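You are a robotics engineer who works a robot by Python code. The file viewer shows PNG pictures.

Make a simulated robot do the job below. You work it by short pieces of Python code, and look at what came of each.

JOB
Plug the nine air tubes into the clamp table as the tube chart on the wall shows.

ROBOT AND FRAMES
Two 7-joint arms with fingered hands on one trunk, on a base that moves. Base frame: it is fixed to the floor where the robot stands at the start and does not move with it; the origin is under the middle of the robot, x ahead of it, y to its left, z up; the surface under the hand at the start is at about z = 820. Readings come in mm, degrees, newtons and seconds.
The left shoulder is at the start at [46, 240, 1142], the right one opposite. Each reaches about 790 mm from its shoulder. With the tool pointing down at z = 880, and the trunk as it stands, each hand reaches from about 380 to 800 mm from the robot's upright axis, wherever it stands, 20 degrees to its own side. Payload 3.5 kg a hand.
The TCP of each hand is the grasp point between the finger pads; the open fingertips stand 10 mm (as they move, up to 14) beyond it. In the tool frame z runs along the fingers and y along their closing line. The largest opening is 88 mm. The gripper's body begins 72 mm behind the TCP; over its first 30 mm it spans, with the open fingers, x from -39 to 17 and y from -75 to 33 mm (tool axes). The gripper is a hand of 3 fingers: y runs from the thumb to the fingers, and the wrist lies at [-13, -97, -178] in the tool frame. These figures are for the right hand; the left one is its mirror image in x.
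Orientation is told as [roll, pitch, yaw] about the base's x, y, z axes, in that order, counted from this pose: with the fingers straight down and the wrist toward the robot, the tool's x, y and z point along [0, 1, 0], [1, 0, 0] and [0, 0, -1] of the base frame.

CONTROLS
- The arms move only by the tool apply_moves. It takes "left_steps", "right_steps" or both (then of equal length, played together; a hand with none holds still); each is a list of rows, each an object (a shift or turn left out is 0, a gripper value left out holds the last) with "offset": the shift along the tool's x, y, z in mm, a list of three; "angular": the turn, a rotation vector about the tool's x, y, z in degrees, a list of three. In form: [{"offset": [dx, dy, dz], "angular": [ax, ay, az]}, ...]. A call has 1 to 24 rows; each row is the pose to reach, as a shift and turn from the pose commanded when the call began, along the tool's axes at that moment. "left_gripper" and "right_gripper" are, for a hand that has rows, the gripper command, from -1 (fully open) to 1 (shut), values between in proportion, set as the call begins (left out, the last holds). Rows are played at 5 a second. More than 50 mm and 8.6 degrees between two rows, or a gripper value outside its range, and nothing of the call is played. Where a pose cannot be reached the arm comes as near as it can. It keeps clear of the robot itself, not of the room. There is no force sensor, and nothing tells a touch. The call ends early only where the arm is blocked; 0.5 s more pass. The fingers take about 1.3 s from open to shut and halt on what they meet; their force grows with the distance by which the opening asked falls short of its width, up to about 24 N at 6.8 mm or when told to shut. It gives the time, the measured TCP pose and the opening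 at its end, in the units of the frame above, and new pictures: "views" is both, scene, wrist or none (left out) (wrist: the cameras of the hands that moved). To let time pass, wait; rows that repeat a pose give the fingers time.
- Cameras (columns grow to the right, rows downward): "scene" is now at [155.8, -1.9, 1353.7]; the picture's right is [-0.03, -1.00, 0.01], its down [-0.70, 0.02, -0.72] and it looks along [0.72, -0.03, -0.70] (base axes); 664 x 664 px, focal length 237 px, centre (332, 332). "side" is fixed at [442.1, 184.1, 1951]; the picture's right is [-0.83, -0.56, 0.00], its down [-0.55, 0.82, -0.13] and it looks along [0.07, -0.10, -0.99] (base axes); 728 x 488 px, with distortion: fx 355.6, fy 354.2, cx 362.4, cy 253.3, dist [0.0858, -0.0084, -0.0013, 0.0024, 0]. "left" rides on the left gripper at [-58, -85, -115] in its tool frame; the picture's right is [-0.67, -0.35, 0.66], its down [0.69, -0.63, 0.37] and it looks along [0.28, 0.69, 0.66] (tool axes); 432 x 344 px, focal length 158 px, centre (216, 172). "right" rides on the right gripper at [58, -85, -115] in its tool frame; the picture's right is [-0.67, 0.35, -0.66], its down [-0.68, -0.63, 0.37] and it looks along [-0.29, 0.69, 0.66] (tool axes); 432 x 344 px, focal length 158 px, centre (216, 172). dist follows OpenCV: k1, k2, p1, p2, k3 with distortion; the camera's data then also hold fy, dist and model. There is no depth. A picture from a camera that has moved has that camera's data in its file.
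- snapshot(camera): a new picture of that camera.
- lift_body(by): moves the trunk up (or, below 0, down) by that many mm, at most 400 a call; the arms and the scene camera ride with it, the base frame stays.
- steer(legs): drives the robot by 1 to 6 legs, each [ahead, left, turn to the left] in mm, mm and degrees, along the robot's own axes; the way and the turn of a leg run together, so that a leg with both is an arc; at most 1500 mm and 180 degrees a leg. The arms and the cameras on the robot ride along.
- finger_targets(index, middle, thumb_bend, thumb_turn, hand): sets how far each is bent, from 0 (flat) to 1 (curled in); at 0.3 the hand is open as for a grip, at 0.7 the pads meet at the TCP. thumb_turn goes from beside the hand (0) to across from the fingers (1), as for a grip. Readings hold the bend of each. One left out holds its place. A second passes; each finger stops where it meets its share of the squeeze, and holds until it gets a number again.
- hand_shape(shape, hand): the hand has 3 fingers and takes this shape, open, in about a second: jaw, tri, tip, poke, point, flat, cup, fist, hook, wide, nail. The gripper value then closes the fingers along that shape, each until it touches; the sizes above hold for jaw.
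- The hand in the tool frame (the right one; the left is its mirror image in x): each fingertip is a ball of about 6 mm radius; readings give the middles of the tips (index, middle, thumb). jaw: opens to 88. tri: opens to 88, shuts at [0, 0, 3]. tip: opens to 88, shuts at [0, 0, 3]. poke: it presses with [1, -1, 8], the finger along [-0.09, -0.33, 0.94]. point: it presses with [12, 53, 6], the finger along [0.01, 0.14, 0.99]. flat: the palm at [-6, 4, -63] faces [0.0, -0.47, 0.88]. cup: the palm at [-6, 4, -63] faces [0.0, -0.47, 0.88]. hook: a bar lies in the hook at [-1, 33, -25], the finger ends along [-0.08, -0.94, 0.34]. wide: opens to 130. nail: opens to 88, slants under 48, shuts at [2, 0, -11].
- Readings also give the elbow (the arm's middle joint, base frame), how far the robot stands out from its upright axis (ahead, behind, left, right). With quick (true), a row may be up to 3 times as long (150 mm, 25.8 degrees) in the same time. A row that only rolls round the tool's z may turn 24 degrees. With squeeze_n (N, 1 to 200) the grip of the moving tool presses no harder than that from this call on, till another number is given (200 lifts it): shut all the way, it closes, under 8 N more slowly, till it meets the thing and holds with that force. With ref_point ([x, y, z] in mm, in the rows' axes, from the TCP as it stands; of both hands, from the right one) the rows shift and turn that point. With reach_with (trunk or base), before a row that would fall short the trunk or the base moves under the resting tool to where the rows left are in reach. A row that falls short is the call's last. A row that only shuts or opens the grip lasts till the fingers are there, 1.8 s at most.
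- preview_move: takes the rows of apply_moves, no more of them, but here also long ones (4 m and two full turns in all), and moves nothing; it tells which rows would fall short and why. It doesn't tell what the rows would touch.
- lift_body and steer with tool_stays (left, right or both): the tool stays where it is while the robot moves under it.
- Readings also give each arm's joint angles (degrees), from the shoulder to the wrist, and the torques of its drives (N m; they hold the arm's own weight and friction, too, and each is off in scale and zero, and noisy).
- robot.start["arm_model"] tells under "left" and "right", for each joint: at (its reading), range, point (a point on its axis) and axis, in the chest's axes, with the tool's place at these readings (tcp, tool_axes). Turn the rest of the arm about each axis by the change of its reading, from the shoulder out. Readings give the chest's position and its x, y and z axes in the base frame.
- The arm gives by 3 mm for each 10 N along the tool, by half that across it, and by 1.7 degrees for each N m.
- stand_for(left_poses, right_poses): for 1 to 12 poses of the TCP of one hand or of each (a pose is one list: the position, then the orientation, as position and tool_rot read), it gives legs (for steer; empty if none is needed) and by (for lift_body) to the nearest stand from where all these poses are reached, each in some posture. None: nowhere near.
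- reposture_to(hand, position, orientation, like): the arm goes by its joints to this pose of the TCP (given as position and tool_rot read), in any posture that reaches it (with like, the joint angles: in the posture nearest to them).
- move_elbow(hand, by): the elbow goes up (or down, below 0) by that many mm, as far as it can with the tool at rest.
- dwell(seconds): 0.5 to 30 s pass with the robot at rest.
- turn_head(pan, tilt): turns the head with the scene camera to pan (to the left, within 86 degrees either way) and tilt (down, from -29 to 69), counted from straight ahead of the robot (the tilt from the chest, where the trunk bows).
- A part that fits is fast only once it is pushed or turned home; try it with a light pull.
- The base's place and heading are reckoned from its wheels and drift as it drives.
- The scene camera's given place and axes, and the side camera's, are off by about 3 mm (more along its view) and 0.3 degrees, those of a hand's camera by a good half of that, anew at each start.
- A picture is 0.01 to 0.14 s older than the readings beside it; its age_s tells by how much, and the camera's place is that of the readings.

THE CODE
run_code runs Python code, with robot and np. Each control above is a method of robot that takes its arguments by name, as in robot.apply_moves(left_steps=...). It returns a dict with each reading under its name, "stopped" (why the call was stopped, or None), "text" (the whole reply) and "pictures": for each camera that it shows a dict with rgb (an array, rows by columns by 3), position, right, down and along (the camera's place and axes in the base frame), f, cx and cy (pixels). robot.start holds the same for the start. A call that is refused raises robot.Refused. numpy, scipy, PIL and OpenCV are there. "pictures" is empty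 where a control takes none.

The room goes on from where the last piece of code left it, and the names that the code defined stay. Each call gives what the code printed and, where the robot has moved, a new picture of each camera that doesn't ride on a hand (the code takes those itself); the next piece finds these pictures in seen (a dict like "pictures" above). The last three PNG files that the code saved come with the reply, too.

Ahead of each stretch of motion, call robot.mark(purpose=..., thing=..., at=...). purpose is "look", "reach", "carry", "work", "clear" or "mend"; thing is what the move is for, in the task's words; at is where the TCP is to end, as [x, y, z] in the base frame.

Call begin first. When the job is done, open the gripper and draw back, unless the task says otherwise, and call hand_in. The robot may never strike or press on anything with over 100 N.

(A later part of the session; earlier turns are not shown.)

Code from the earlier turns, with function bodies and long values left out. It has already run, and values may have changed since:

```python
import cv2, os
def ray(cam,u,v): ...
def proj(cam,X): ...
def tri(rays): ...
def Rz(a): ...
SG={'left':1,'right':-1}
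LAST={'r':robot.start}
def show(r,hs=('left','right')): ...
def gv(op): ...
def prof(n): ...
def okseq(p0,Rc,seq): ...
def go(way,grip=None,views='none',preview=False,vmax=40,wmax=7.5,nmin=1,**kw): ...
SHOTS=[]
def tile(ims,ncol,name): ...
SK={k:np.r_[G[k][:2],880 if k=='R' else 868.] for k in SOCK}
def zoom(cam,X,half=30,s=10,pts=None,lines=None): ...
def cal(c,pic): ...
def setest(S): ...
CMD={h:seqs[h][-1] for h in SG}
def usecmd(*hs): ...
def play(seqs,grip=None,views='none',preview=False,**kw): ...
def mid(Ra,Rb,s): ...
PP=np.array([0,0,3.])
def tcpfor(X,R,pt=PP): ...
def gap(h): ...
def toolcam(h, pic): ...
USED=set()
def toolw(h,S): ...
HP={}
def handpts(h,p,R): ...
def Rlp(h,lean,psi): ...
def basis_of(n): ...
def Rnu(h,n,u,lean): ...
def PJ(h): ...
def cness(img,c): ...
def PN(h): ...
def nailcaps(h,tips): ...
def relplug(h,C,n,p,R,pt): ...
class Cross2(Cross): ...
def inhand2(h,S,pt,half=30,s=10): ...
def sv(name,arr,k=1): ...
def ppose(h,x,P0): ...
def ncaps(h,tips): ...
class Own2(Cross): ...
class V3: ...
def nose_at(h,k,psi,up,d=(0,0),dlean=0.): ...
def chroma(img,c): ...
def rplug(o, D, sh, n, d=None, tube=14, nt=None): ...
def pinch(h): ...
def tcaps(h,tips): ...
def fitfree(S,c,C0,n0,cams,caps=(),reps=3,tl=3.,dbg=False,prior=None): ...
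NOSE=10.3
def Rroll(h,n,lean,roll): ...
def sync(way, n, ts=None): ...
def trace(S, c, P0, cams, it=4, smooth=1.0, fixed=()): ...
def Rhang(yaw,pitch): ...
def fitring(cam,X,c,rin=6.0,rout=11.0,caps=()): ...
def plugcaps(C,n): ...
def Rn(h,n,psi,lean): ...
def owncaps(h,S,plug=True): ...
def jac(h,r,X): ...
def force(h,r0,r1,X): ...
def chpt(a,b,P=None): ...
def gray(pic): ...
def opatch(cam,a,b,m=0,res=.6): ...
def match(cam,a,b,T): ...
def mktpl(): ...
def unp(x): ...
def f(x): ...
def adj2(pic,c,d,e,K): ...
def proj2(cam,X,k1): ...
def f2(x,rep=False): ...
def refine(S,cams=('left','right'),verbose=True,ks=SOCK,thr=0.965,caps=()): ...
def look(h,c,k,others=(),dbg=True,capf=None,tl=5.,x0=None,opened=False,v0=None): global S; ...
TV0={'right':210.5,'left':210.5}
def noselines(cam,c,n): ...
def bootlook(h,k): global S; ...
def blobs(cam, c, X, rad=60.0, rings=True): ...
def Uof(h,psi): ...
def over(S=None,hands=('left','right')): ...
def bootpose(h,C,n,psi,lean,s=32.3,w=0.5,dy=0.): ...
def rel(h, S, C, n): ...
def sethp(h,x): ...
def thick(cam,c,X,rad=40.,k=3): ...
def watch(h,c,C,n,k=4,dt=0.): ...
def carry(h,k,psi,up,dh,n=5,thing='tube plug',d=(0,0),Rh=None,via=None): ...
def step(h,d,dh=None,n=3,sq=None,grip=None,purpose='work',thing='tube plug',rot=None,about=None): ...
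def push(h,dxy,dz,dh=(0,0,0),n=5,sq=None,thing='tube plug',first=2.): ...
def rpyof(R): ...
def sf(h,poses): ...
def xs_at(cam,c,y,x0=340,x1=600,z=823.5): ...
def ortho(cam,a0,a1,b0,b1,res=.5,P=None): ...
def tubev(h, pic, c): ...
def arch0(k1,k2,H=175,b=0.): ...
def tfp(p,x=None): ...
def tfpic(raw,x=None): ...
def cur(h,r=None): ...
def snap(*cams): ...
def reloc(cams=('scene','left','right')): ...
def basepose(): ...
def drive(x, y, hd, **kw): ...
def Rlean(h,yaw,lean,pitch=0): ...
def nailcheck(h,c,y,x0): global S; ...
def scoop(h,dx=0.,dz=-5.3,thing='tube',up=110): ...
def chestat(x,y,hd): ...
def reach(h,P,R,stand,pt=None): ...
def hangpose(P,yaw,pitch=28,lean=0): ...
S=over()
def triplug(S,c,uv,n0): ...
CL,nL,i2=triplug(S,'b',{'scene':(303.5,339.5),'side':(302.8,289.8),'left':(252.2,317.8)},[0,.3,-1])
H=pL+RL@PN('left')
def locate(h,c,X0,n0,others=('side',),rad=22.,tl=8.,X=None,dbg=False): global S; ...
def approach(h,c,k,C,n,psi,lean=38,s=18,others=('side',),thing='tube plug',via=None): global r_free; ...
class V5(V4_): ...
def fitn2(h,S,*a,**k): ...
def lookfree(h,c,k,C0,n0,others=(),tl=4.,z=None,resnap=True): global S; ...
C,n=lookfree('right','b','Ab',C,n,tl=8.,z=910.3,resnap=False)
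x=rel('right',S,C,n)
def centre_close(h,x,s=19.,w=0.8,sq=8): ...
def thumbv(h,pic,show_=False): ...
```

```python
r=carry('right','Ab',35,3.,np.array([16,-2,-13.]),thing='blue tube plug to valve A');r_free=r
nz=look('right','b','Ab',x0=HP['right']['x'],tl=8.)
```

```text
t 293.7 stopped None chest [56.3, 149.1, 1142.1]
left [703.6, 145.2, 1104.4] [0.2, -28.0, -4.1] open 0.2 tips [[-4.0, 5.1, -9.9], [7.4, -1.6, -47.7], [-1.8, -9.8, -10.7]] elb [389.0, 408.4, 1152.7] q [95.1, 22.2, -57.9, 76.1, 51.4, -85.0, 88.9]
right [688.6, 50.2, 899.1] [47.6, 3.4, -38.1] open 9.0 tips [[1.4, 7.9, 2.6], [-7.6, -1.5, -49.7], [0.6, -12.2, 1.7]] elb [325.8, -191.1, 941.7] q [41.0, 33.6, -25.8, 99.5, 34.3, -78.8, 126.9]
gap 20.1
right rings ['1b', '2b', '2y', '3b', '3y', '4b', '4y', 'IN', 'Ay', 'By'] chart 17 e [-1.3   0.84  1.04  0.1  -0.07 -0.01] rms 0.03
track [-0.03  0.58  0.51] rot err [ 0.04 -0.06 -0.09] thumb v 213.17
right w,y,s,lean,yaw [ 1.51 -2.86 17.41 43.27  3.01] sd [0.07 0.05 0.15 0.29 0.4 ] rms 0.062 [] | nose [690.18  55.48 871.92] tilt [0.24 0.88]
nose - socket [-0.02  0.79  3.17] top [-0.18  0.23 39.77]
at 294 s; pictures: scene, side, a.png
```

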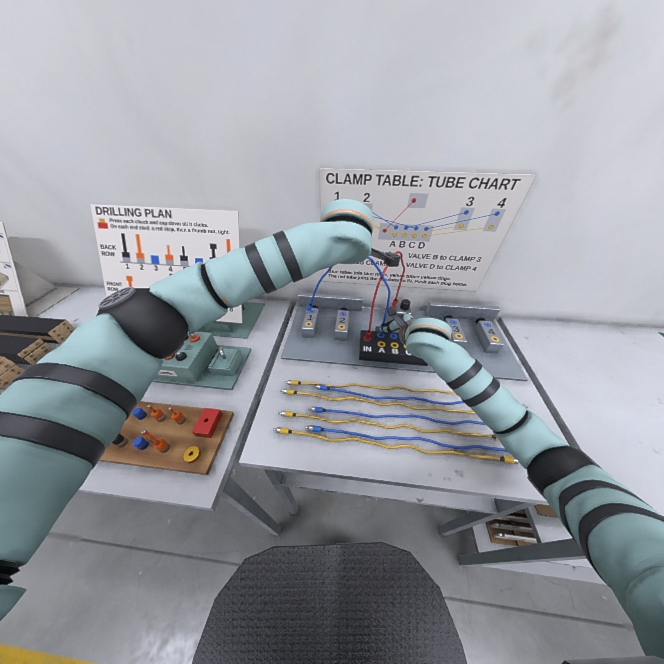

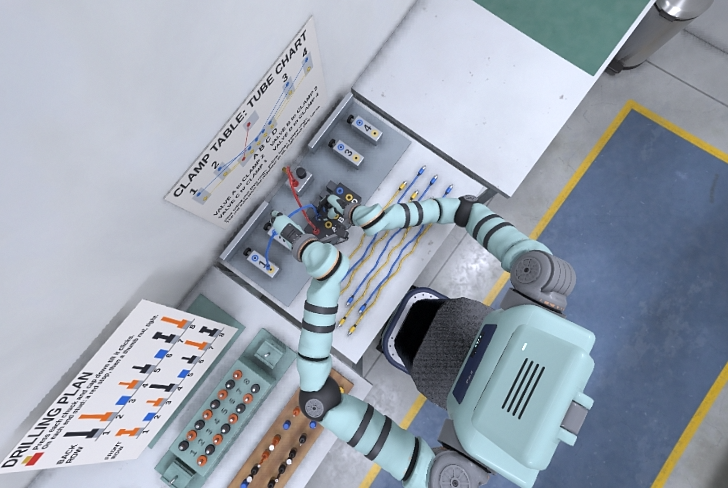

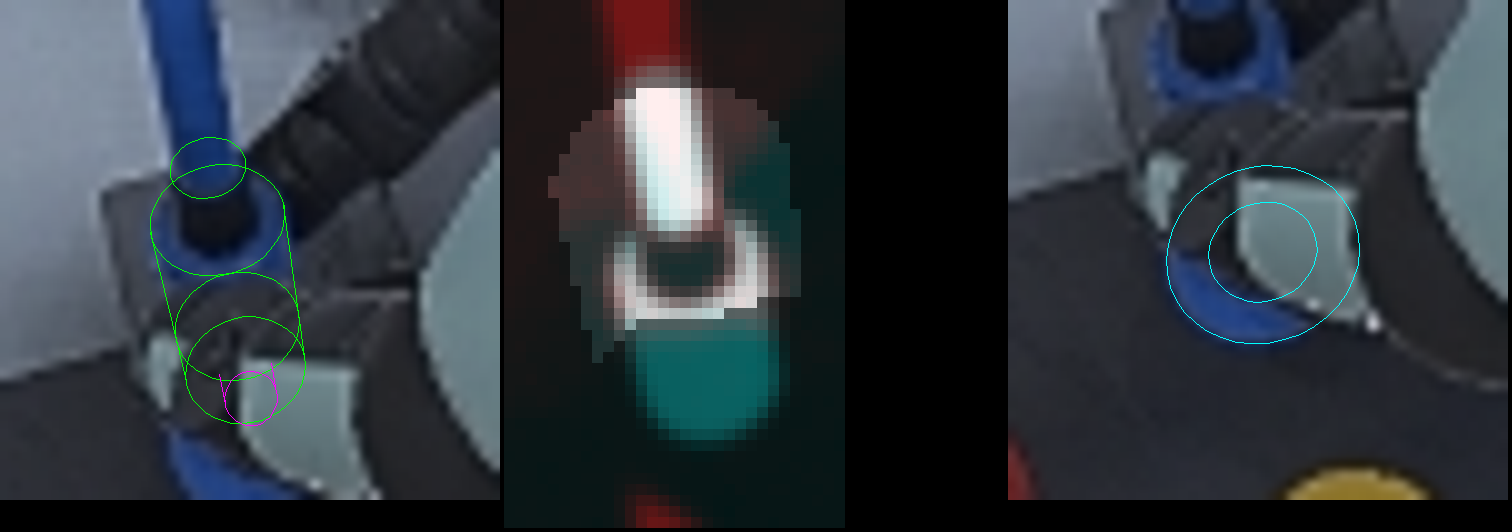

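```python
r=step('right',[-.3,-.7,-10],[0,0,-9],thing='blue tube plug into valve A')
nz=look('right','b','Ab',x0=HP['right']['x'],tl=8.)
```

```text
t 295.4 None pos [689.6, 49.5, 893.0] cmd [689.8  49.  890.9] F [ 0.  -0.3  7.2] gap 19.4 [[0.6, 6.7, 2.9], [-7.6, -1.5, -49.7], [1.8, -12.6, 1.5]]
right rings ['1b', '2b', '2y', '3b', '3y', '4b', 'IN', 'Ay', 'By'] chart 17 e [-1.17  0.53  0.29  0.06  0.03 -0.08] rms 0.03
track [-0.1  -0.2   3.22] rot err [ 0.17 -0.24 -0.06] thumb v 212.72
right w,y,s,lean,yaw [ 2.51 -2.35 16.95 42.9   1.13] sd [0.06 0.04 0.14 0.25 0.32] rms 0.056 [] | nose [690.11  54.96 865.1 ] tilt [-1.28  1.88]
nose - socket [-0.1   0.26 -3.65] top [ 0.72 -0.94 32.92]
at 295 s; pictures: scene, side, a.png
```

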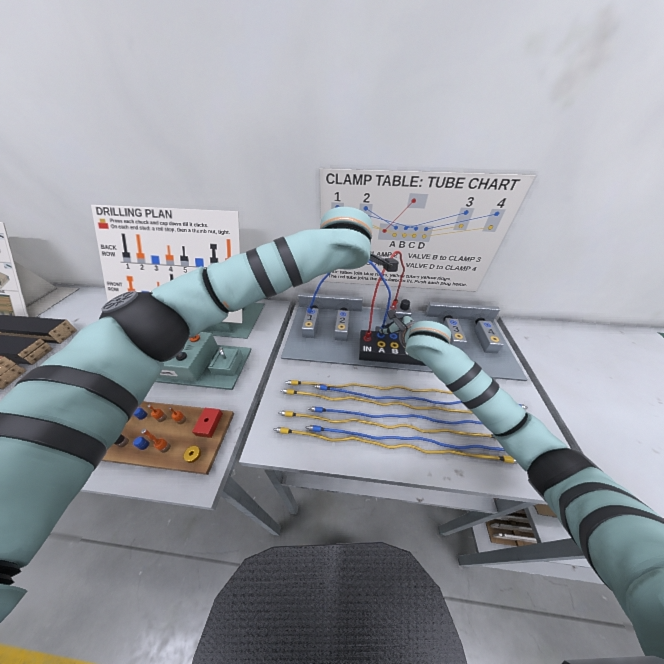

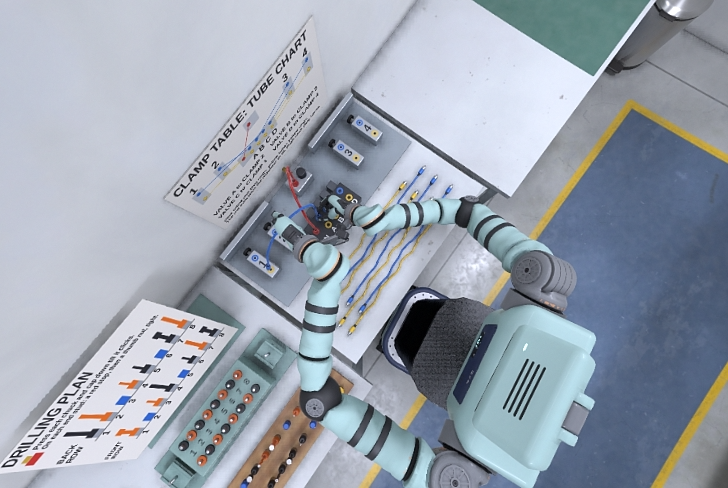

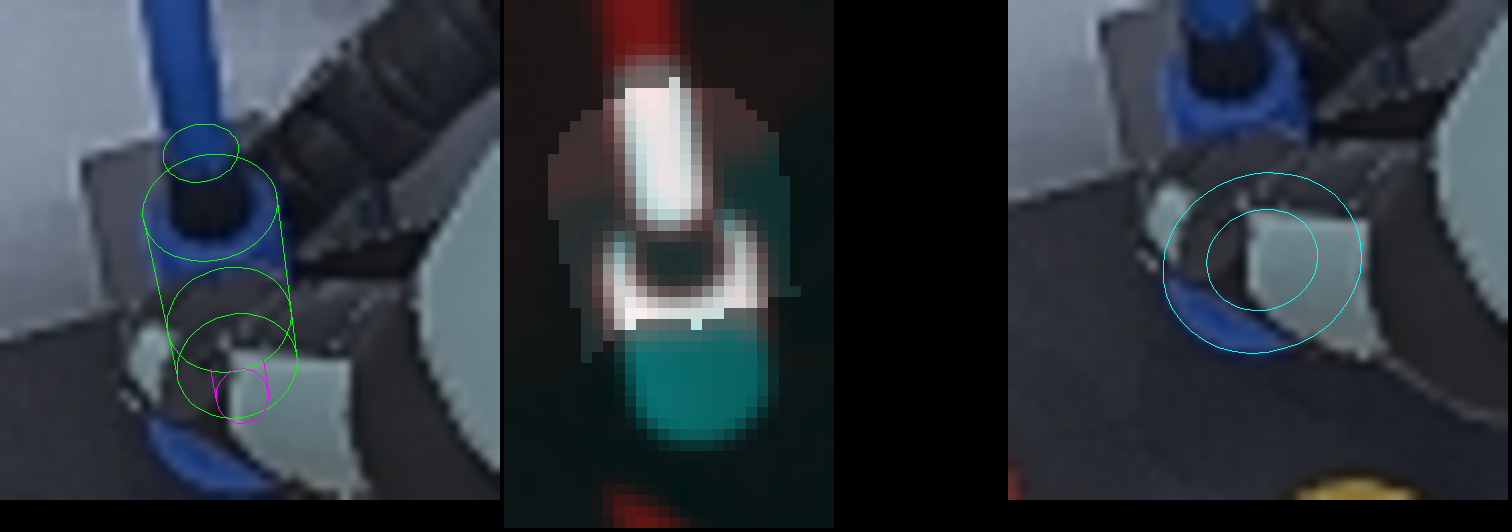

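```python
def toboot(h,k,psi,lean=46,dh=(0,0,-2),op=20,thing='tube plug'):
    global r_free
    o='left' if h=='right' else 'right';usecmd(h,o);p0,R0_=cur(h);pL,RL=cur(o);Rg=Rlp(h,lean,psi);pg=tcpfor(SK[k]+[0,0,39]-.6*Uof(h,psi),Rg)
    a=p0+[0,0,3]
    sq={h:[(p0+[0,0,1.5],R0_),(a,R0_)]+[(a+(pg-a)*t,mid(R0_,Rg,t)) for t in prof(3)],o:[(pL+np.array(dh)*t,RL) for t in(.5,1,1,1,1)]}
    robot.mark(purpose='reach',thing=thing,at=[float(v) for v in pg])
    r=play(sq,grip={h:gv(op)});r_free=r;return r
def lookseated(h,c,k,n0=(0,0,-1.),depth=4.,others=()):
    global S
    S=snap(h,*others);n0=np.array(n0,float);n0/=np.linalg.norm(n0);N0=SK[k]-[0,0,depth];C0=N0-27.6*n0
    refine(S,[q for q in S if q!='side'],caps=owncaps(h,S,False)+plugcaps(C0,n0),thr=.955,verbose=False)
    p,R=toolw(h,S);caps=[(p+R@A,p+R@B,rr) for A,B,rr in tcaps(h,LAST['r'][h+'_fingertips'])]
    def pr(Cc,m): N=Cc+27.6*m-N0;return np.array([N[0]*.8,N[1]*.8,N[2]*.35])
    C,n,ims=fitfree(S,c,C0,n0,[h]+list(others),caps,dbg=True,tl=10.,prior=pr,reps=4)
    cam=cal(h,S[h]);ims.append(zoom(cam,SK[k]+[0,0,25],35,7,lines=[(np.array([SK[k],SK[k]+[0,0,70]]),(0,255,0))]));tile(ims,3,'a.png')
    with np.printoptions(precision=1): print('nose-socket',C+27.6*n-SK[k],'boot',C-15*n-SK[k],'pinch',p+R@PP-SK[k],'track',p-CMD[h][0])
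    return C,n,rel(h,S,C,n)
r=toboot('right','Ab',38,thing='blue tube plug in valve A')
```

```text
at 297 s; pictures: scene, side
```

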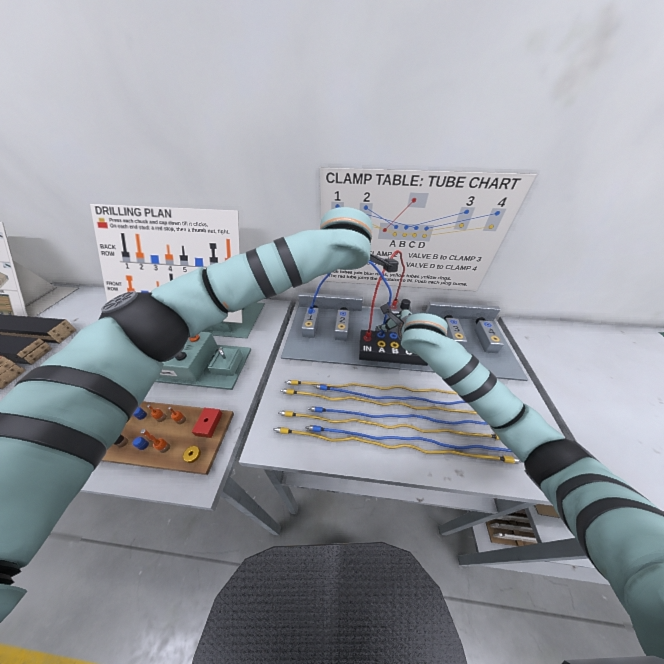

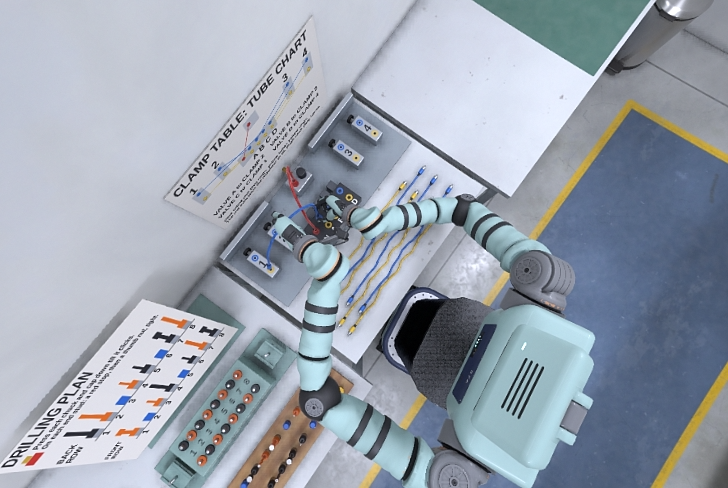

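```python
C,n,x=lookseated('right','b','Ab')
```

```text
centre [690.58  54.1  892.27] dir [-0.01  0.02 -1.  ] nose [690.19  54.65 864.68] sd [0.08 0.04 0.15 0.1  0.18] rms 0.056 ['right']
nose-socket [-0.  -0.  -4.1] boot [ 0.6 -0.9 38.5] pinch [-0.  -0.2 39.9] track [0.3 0.3 0.9]
w,y,s,lean,yaw [-0.2  0.9 33.7 46.3 -1.4]
at 297 s; pictures: a.png
```

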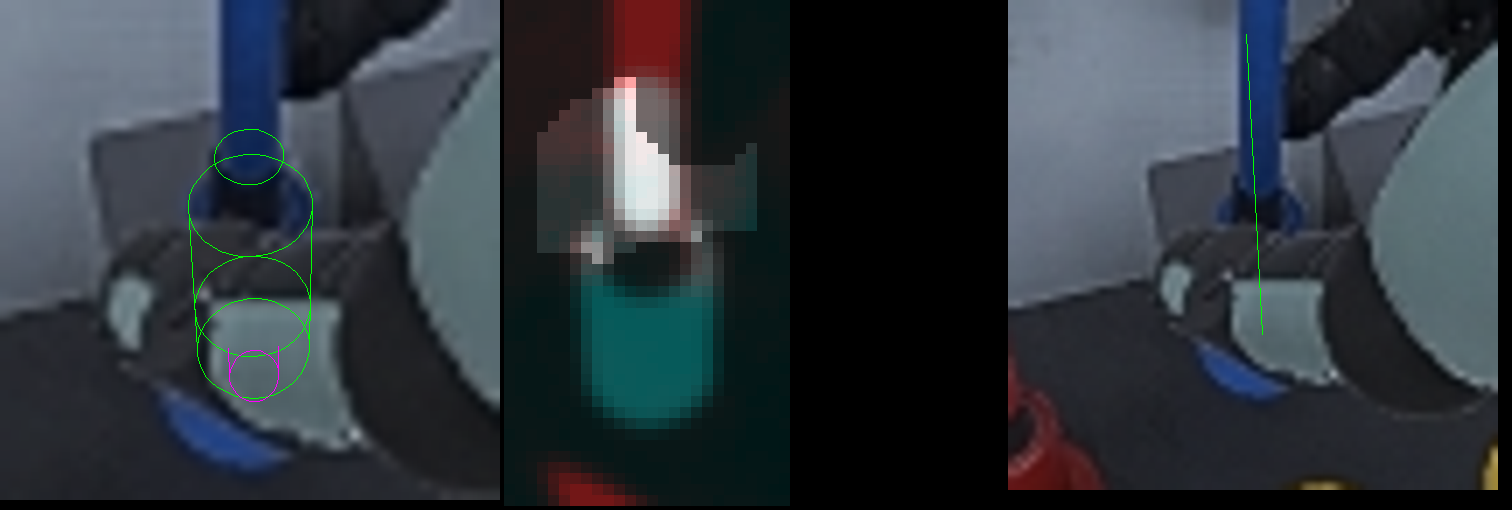

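```python
def home(h,k,x,C,n,psi,thing='tube plug',zc=20.5,dh=(0,0,-5)):
    robot.mark(purpose='reach',thing=thing,at=[float(v) for v in CMD[h][0]])
    tr=toolw(h,S)[0]-CMD[h][0];b=C-15*n-SK[k]
    centre_close(h,x,s=32.8,w=.8,sq=10);p,R=CMD[h];z=(p+tr+R@PP-SK[k])[2]
    d=-b[:2]+.4*Uof(h,psi)[:2]
    r=push(h,d,z-zc,dh,n=5,sq=12,thing=thing);im=bootlook(h,k);tile([im],1,'a.png');return r
r=home('right','Ab',x,C,n,38,thing='blue tube plug into valve A')
```

```text
closed 298.6 0.0 13.7 [[1.4, 3.3, 3.6], [-6.7, -3.1, -44.4], [0.2, -10.3, 3.4]]
t 301.0 None pos [685.4, 51.8, 900.4] cmd [688.3  52.4 890.5] F [ 0.8 -1.2 22.7] gap 14.7 [[0.3, 5.4, 4.9], [-6.7, -2.0, -48.4], [-0.3, -9.2, 3.0]]
pinch [-1.3 -1.6 30.4] thumb v 207.7 F [-0.1 -1.7 22.5] gap 14.7
at 301 s; pictures: scene, side, a.png
```

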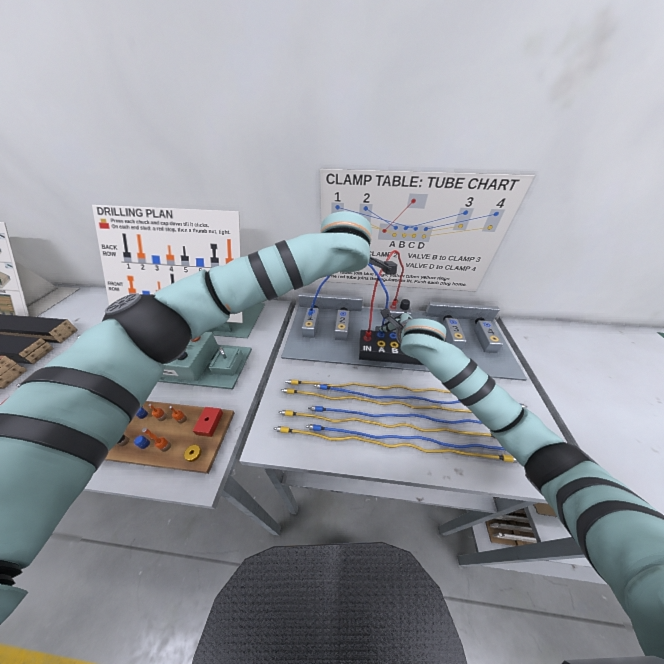

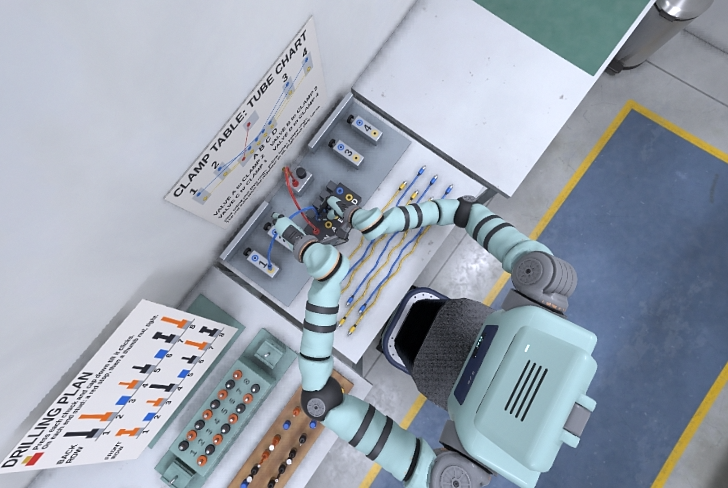

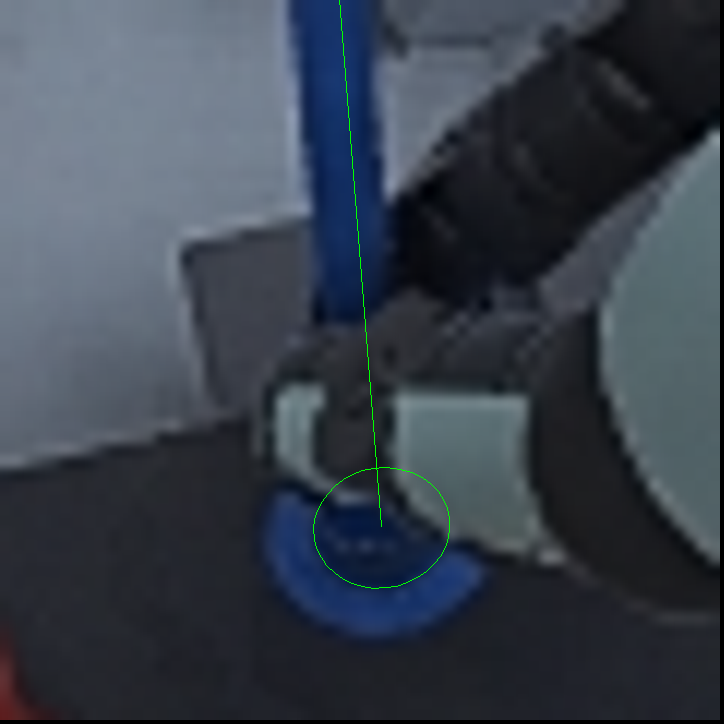

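```python
def pull(h,k,dz=15.,thing='light pull on the plug'):
    r=step(h,[-.2,-.2,dz],n=4,thing=thing);tile([bootlook(h,k)],1,'a.png');return r
r=pull('right','Ab',thing='light pull on the blue plug in valve A')
```

```text
t 302.3 None pos [687.7, 50.7, 903.5] cmd [688.1  52.2 905.5] F [-3.7 -1.9 -3.3] gap 15.3 [[2.9, 6.4, 3.9], [-6.7, -2.0, -48.4], [1.3, -8.8, 3.2]]
pinch [-0.7 -1.1 33.7] thumb v 207.1 F [-3.5 -1.8 -3.3] gap 15.3
at 302 s; pictures: scene, side, a.png
```

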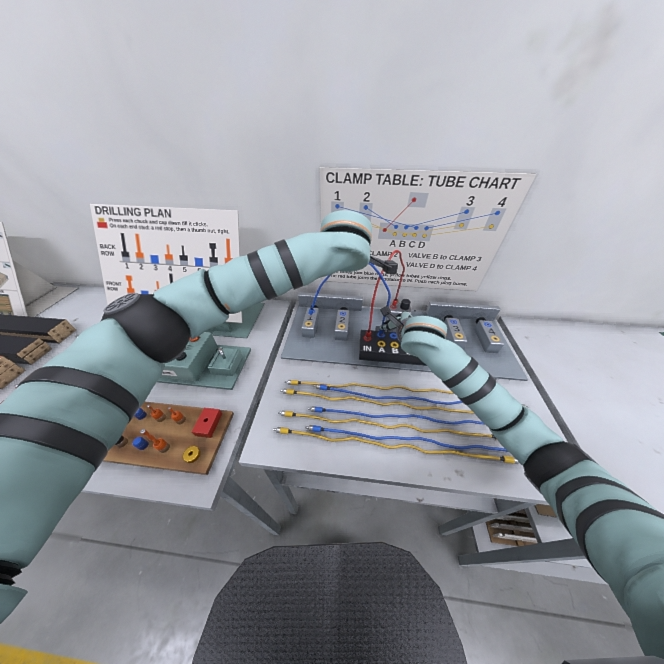

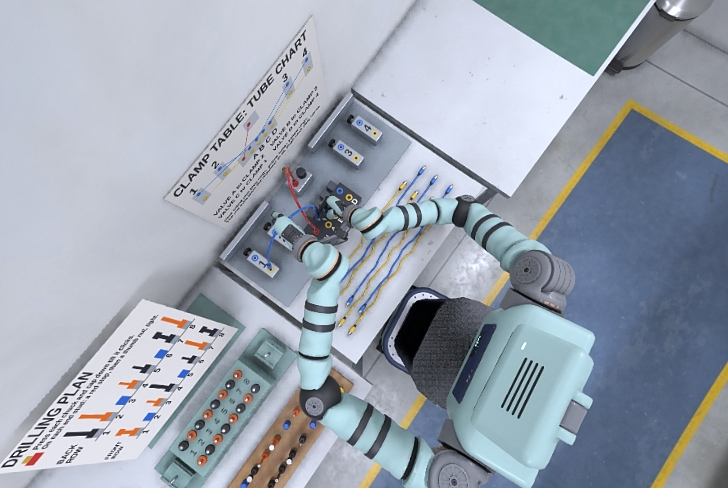

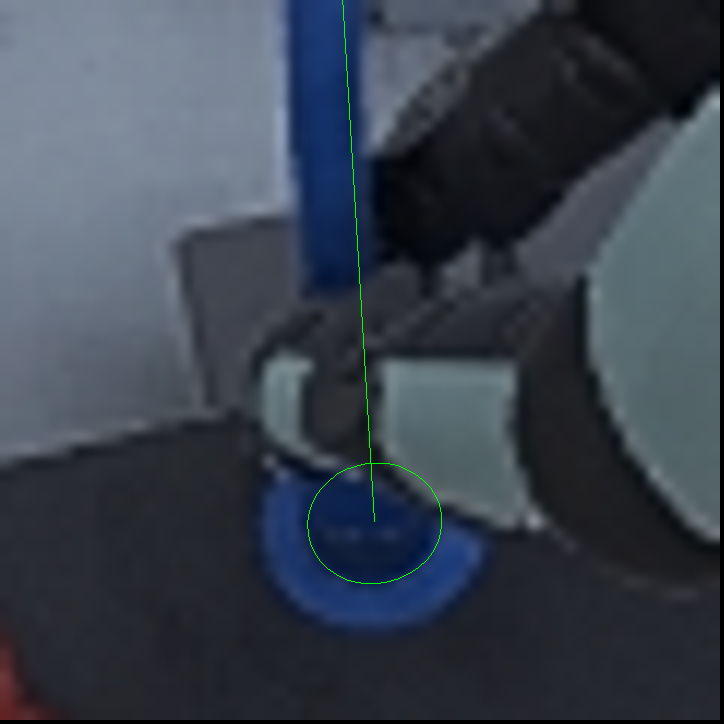

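```python
r=step('right',[0,0,2.5],n=2,thing='light pull on the blue plug in valve A');tile([bootlook('right','Ab')],1,'a.png')
```

```text
t 303.8 None pos [687.6, 52.2, 907.5] cmd [688.1  52.2 908. ] F [-1.1 -0.5 -5.5] gap 15.8 [[0.8, 6.3, 4.4], [-7.2, -2.7, -48.3], [-0.5, -9.4, 3.3]]
pinch [-0.5 -0.7 37.2] thumb v 207.3 F [-0.9 -0.4 -5.4] gap 15.8
at 304 s; pictures: scene, side, a.png
```

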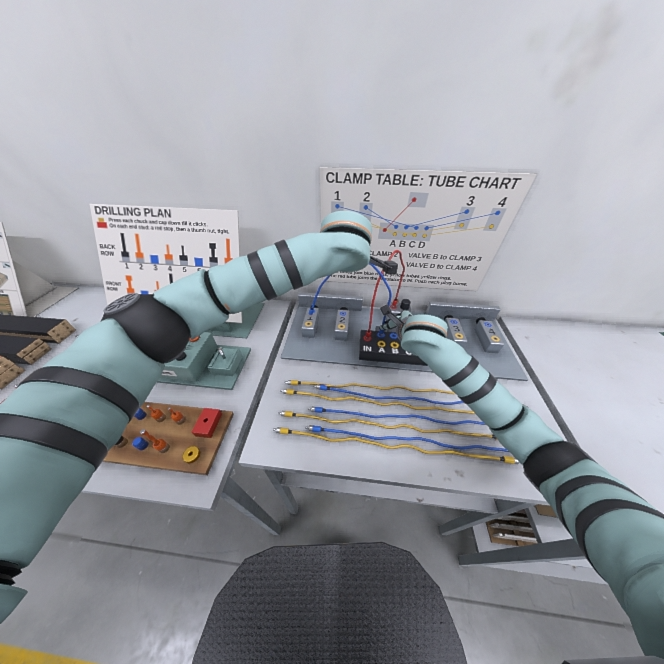

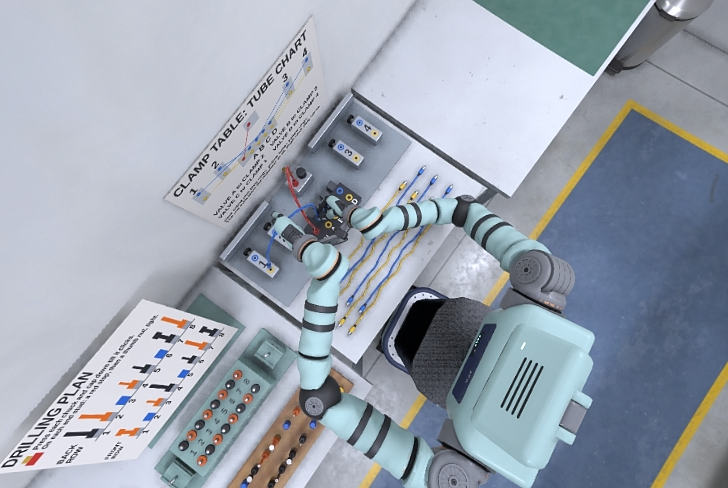

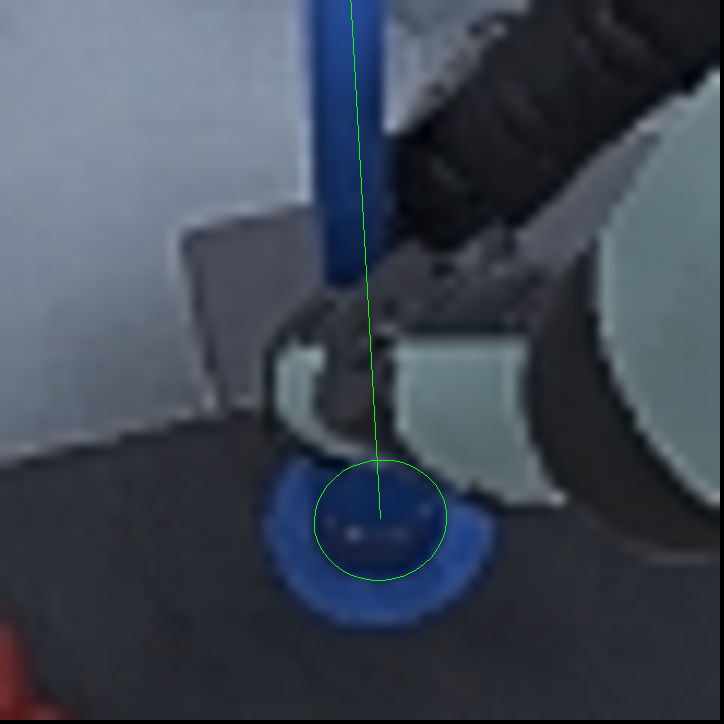

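```python
USED.add('Ab');usecmd('left','right');pL,RL=cur('left');pR,RR=cur('right');print(pL+RL@PN('left'))
dL=CL-H;H2=np.array([708,96,1082.]);C0=H2+Rz(-31)@dL;n0=Rz(-31)@nL;print(C0,n0)
p,R,W=bootpose('right',C0,n0,60,38,s=18,w=34);hp=hangpose(H2,-35)
Rm=Rlp('right',44,52)
way={'right':[(pR-30*Uof('right',38)+[0,0,16],RR),(np.array([615,62,932.]),mid(RR,Rm,.5)),(np.array([612,150,932.]),Rm),(np.array([690,185,925.]),mid(Rm,R,.7)),(p,R)],
     'left':[(pL,RL),(pL+[0,-3,0],mid(RL,hp[1],.1)),((pL+hp[0])/2,mid(RL,hp[1],.5)),(pL*.1+hp[0]*.9,mid(RL,hp[1],.9)),hp]}
sq=sync(way,17,[0,.14,.35,.58,.8,1]);sq={h:[cur(h)]+sq[h] for h in sq}
print(all(okseq(*cur(h),sq[h]) for h in sq),play(sq,preview=True)['text'][:400])
```

```text
[ 701.5  145.2 1096. ]
[786.5 187.9 909.8] [ 0.2  0.2 -1. ]
True every row is in reach
left fingertips at the last pose, as now bent (base frame): [[708.0, 90.0, 1086.0], [694.0, 112.0, 1117.0], [698.0, 98.0, 1080.0]]
right fingertips at the last pose, as now bent (base frame): [[762.0, 168.0, 900.0], [713.0, 149.0, 911.0], [753.0, 180.0, 900.0]]
at 304 s; pictures: scene, side
```

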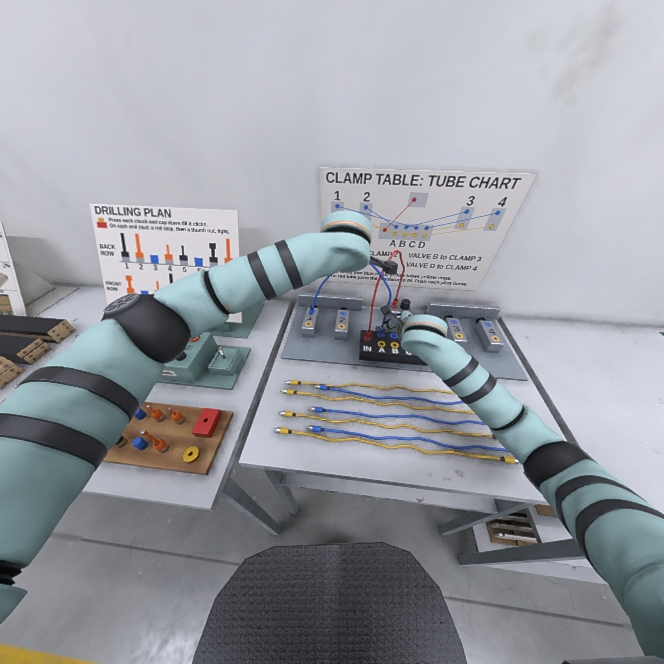

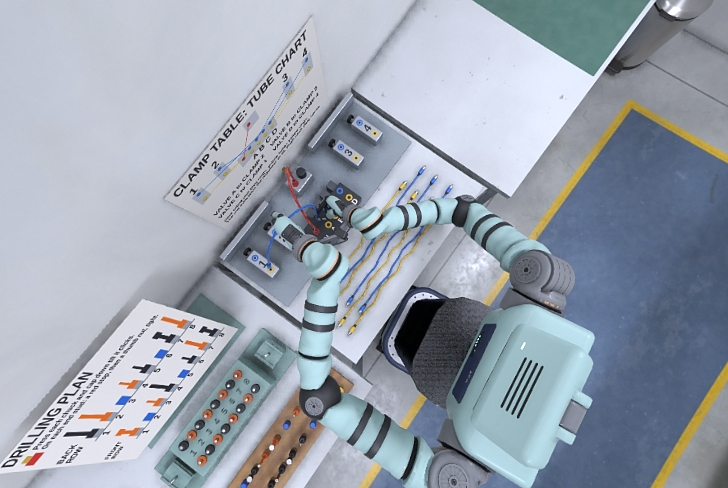

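```python
p,R,W=bootpose('right',C0,n0,60,46,s=18,w=34);way['right'][-2:]=[(np.array([690,185,925.]),mid(Rm,R,.7)),(p,R)]
sq=sync(way,17,[0,.14,.35,.58,.8,1]);sq={h:[cur(h)]+sq[h] for h in sq}
print(play(sq,preview=True)['text'][:22])
robot.mark(purpose='reach',thing='second plug of the blue tube',at=[float(v) for v in p])
r=play(sq,grip={'right':gv(26)});show(r);r_free=r;print(gap('left'))
```

```text
every row is in reach

t 309.1 stopped None chest [55.4, 149.5, 1142.9]
left [710.4, 91.4, 1075.9] [0.1, -27.9, -34.9] open 0.2 tips [[-3.0, 5.0, -9.4], [6.8, -2.5, -48.7], [-1.8, -9.8, -10.7]] elb [388.5, 414.6, 1141.0] q [93.4, 22.5, -59.8, 66.8, 64.2, -47.0, 44.4]
right [755.7, 171.5, 901.4] [61.5, 3.9, -60.0] open 27.7 tips [[0.5, 19.3, 3.2], [-7.2, -2.9, -39.8], [-0.2, -19.9, 2.4]] elb [376.7, -46.6, 965.9] q [59.3, 11.4, -39.1, 66.7, 4.3, -81.2, 168.2]
14.9
at 309 s; pictures: scene, side
```

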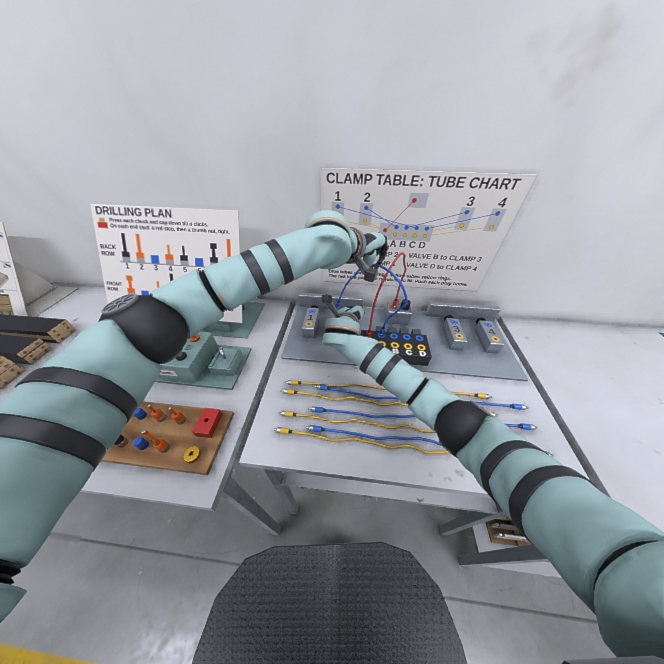

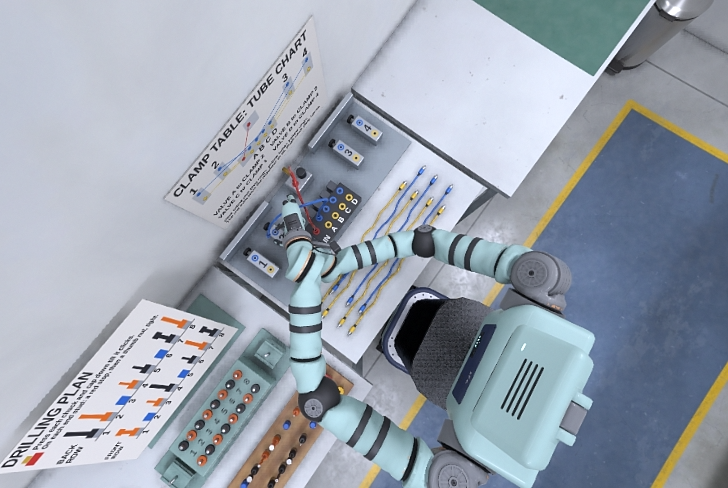

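```python
S=over()
for c in S: print(c,thick(cal(c,S[c]),'b',C0,45))
```

```text
scene [(337.8, 303.5, 2.4, 620.9, 737.6), (341.2, 294.8, 1.4, 1102.3, 737.3)]
side [(269.8, 233.2, 3.0, 777.4, 1100.8), (275.8, 234.5, 2.0, 1154.1, 1100.4), (272.2, 222.8, 1.7, 1391.2, 1100.2)]
left [(257.5, 322.5, 4.6, 301.3, 316.6), (241.2, 304.2, 2.6, 502.0, 316.6), (246.8, 310.8, 2.6, 514.2, 316.9)]
right [(185.5, 203.5, 6.5, 157.6, 168.8), (175.5, 150.5, 3.7, 278.0, 163.2), (177.2, 159.5, 3.7, 280.2, 165.4)]
at 310 s; pictures: b.png
```

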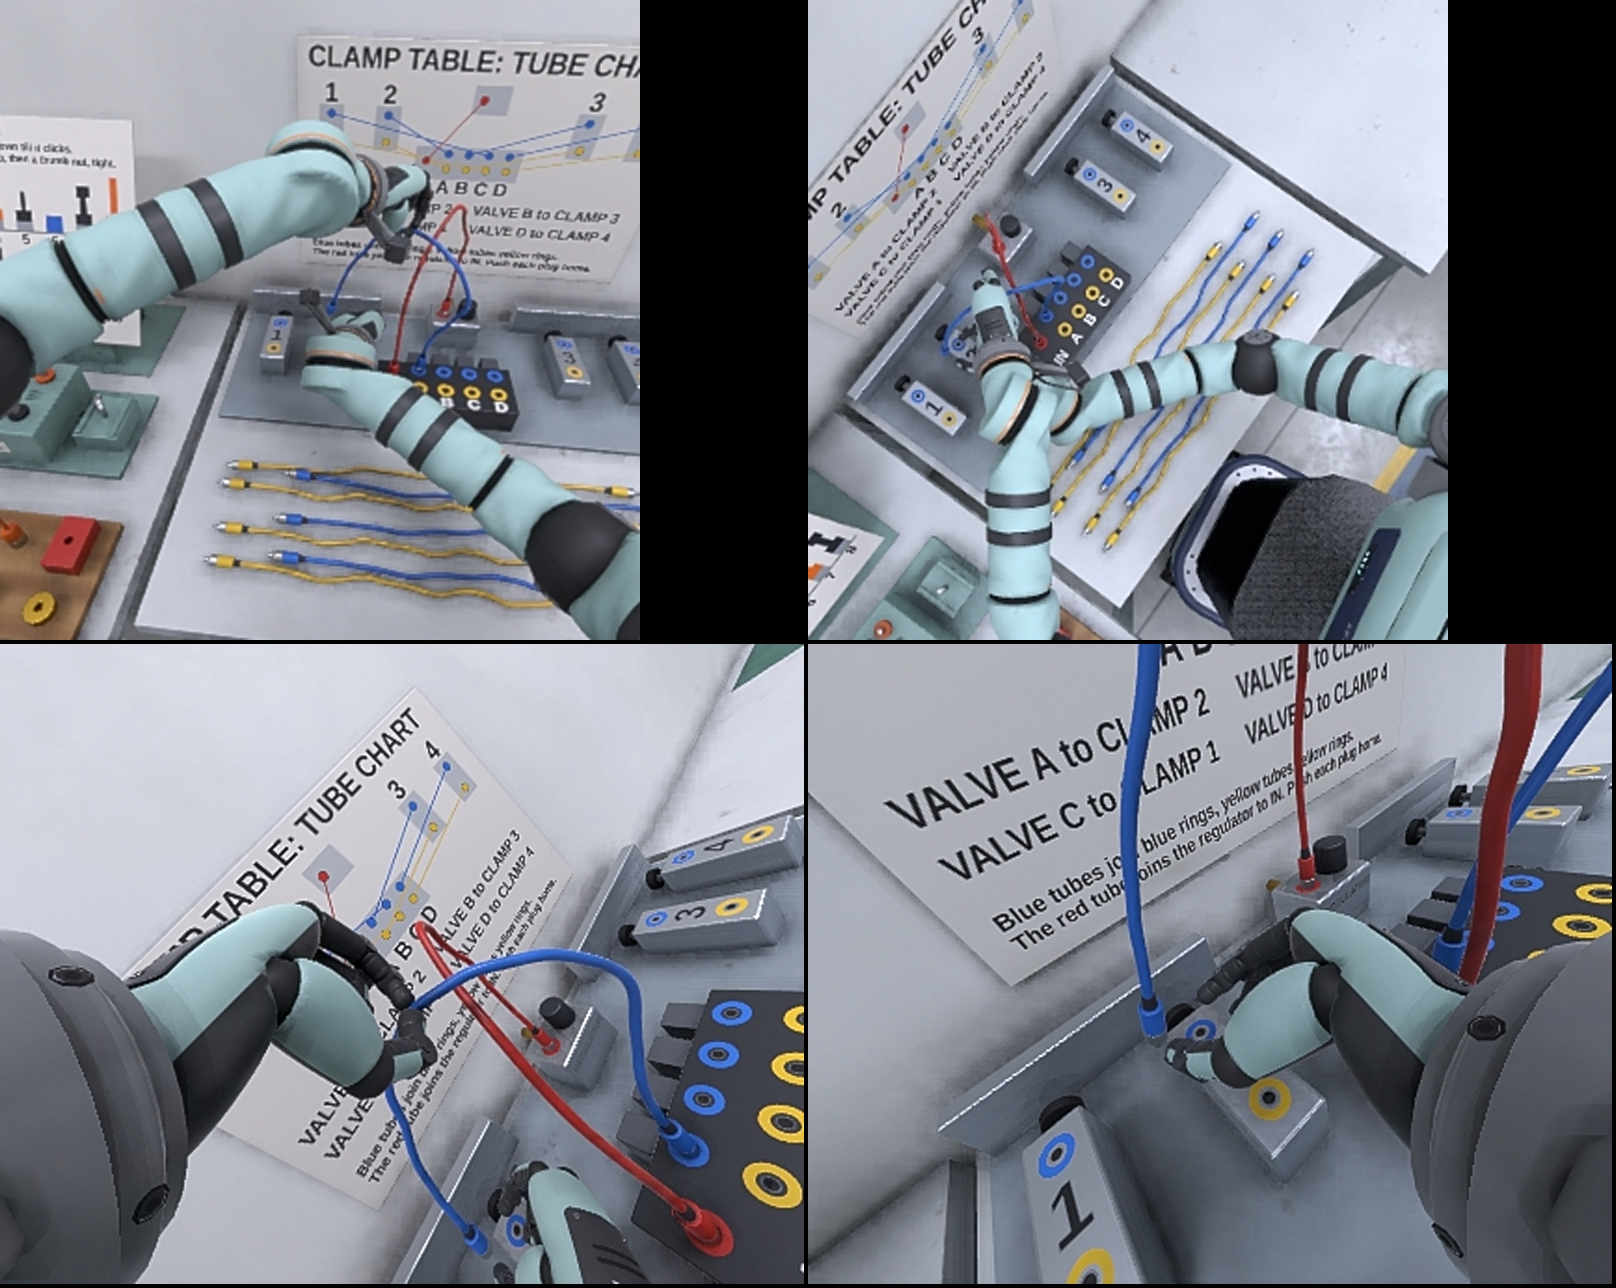

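```python
refine(S,['left','right','scene'],verbose=False)
def autoplug(S,c,X0,n0,cams=None,rad=45,h='right'):
    # triangulate the thickest blob near X0 in the cameras that agree
    cams=cams or list(S);bl={k:thick(cal(k,S[k]),c,X0,rad) for k in cams};best=None
    import itertools
    for k1,k2 in itertools.combinations(cams,2):
        for b1 in bl[k1]:
            for b2 in bl[k2]:
                X,e=tri([ray(cal(k1,S[k1]),*b1[:2]),ray(cal(k2,S[k2]),*b2[:2])])
                if max(e)>3 or np.linalg.norm(X-X0)>rad*1.3 or X[2]<876: continue
                uv={};sc_=0
                for k in cams:
                    cam=cal(k,S[k]);q=proj(cam,X)[0];dep=(X-cam['position'])@cam['along']
                    for b in bl[k]:
                        if np.hypot(b[0]-q[0],b[1]-q[1])*dep/cam['f']<6 and b[2]*dep/cam['f']>4.3: uv[k]=b[:2];sc_+=1+(k in SG)*.5;break
                sc_-=np.linalg.norm(X-X0)/100
                if len(uv)>1 and (best is None or sc_>best[0]): best=(sc_,uv)
    if best is None: print('no plug',bl);return None,None
    uv=best[1];X,e=tri([ray(cal(k,S[k]),*v) for k,v in uv.items()]);print('tri',X.round(1),np.round(e,1),list(uv))
    p,R=toolw(h,S);caps=[(p+R@A,p+R@B,rr) for A,B,rr in tcaps(h,LAST['r'][h+'_fingertips'])]
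    C,n,ims=fitfree(S,c,X+[0,0,1.5],n0,list(uv),caps,tl=8);tile([cv2.resize(i,(330,330)) for i in ims],4,'a.png');return C,n
C,n=autoplug(S,'b',C0,n0);x=rel('right',S,C,n)
```

```text
tri [769.4 187.4 909.7] [3.1 1.8 2.5] ['scene', 'left', 'right']
centre [775.96 187.16 905.73] dir [ 0.18  0.23 -0.96] nose [780.94 193.53 879.34] sd [0.06 0.02 0.06 0.07 0.12] rms 0.051 ['scene', 'left', 'right']
w,y,s,lean,yaw [22.7 -4.  18.6 44.2 -2.6]
at 310 s; pictures: a.png
```

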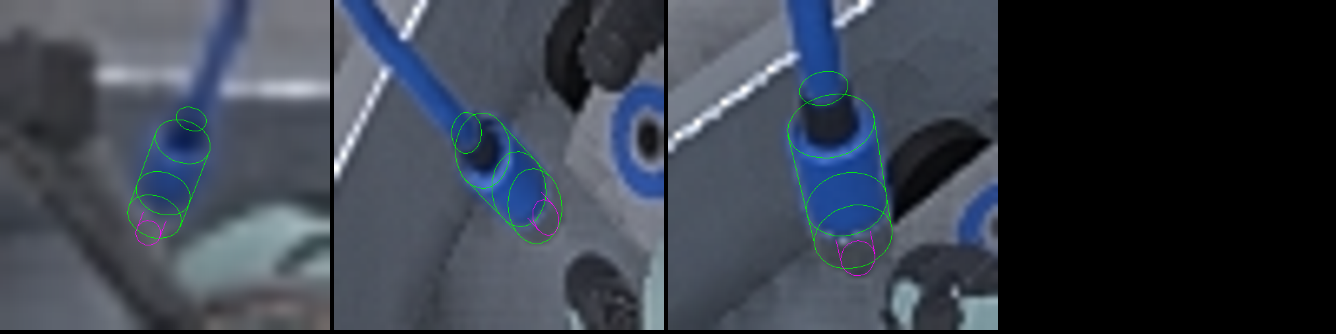

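```python
def grab(h,c,k,C,n,psi,lean=42,others=(),thing='tube plug',via=None,s=18.5,w=1.0):
    global r_free
    setest({h:S[h]});pR,RR=cur(h);p,R,W=bootpose(h,C,n,psi,lean,s=s,w=w);z=C[2]
    way={h:list(via or [])+[(p-11*W,mid(RR,R,.9)),(p,R)]}
    robot.mark(purpose='reach',thing=thing,at=[float(v) for v in p])
    r=go(way,vmax=16);r_free=r;print('elbow',r[h+'_elbow'])
    C2,n2=lookfree(h,c,k,C,n,others=others,tl=8.,z=z);x=rel(h,S,C2,n2)
    if np.linalg.norm(C2-C)>4.5 or abs(x[0]-w)>4 or abs(x[1])>5: print('NOT CLOSING');return C2,n2,x
    centre_close(h,x,s=s,w=w,sq=8)
    look(h,c,k,others=others,x0=(w,-1,s,x[3],x[4]),tl=8.);return C2,n2,x
C,n,x=grab('right','b','2b',C,n,60,others=('left',),thing='second plug of the blue tube')
```

```text
elbow [388.9, -32.3, 983.0]
centre [777.01 185.13 905.63] dir [ 0.21  0.21 -0.96] nose [782.73 190.84 879.24] sd [0.05 0.02 0.04 0.09 0.15] rms 0.056 ['right', 'left']
nose-socket [ 6.54 23.07 10.49] top [-1.05 15.5  45.49] pinch [-0.76 19.   38.37] track [0.54 0.33 0.5 ]
w,y,s,lean,yaw [ 0.2  2.3 18.7 42.5  2.1]
closed 311.8 10.3 19.7 [[0.5, 7.5, 2.9], [-7.3, -2.9, -41.7], [0.3, -12.2, 2.3]]
right rings ['1b', '2y', '3b', '4b'] chart 20 e [-0.23  0.72 -0.24 -0.02 -0.05  0.06] rms 0.04
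left rings ['3b', '3y', '4b', '4y', 'Bb', 'Cb', 'Db'] chart 16 e [-0.36  1.92  0.1  -0.05 -0.07  0.06] rms 0.03
track [ 0.04  0.22 -0.03] rot err [ 0.21 -0.09  0.01] thumb v 213.01
right w,y,s,lean,yaw [ 1.47 -2.37 17.09 41.52  0.49] sd [0.05 0.04 0.08 0.16 0.18] rms 0.062 ['left'] | nose [780.4  193.16 880.31] tilt [10.27 12.79]
nose - socket [ 4.21 25.39 11.56] top [-2.35 17.22 46.63]
at 312 s; pictures: scene, side, a.png
```

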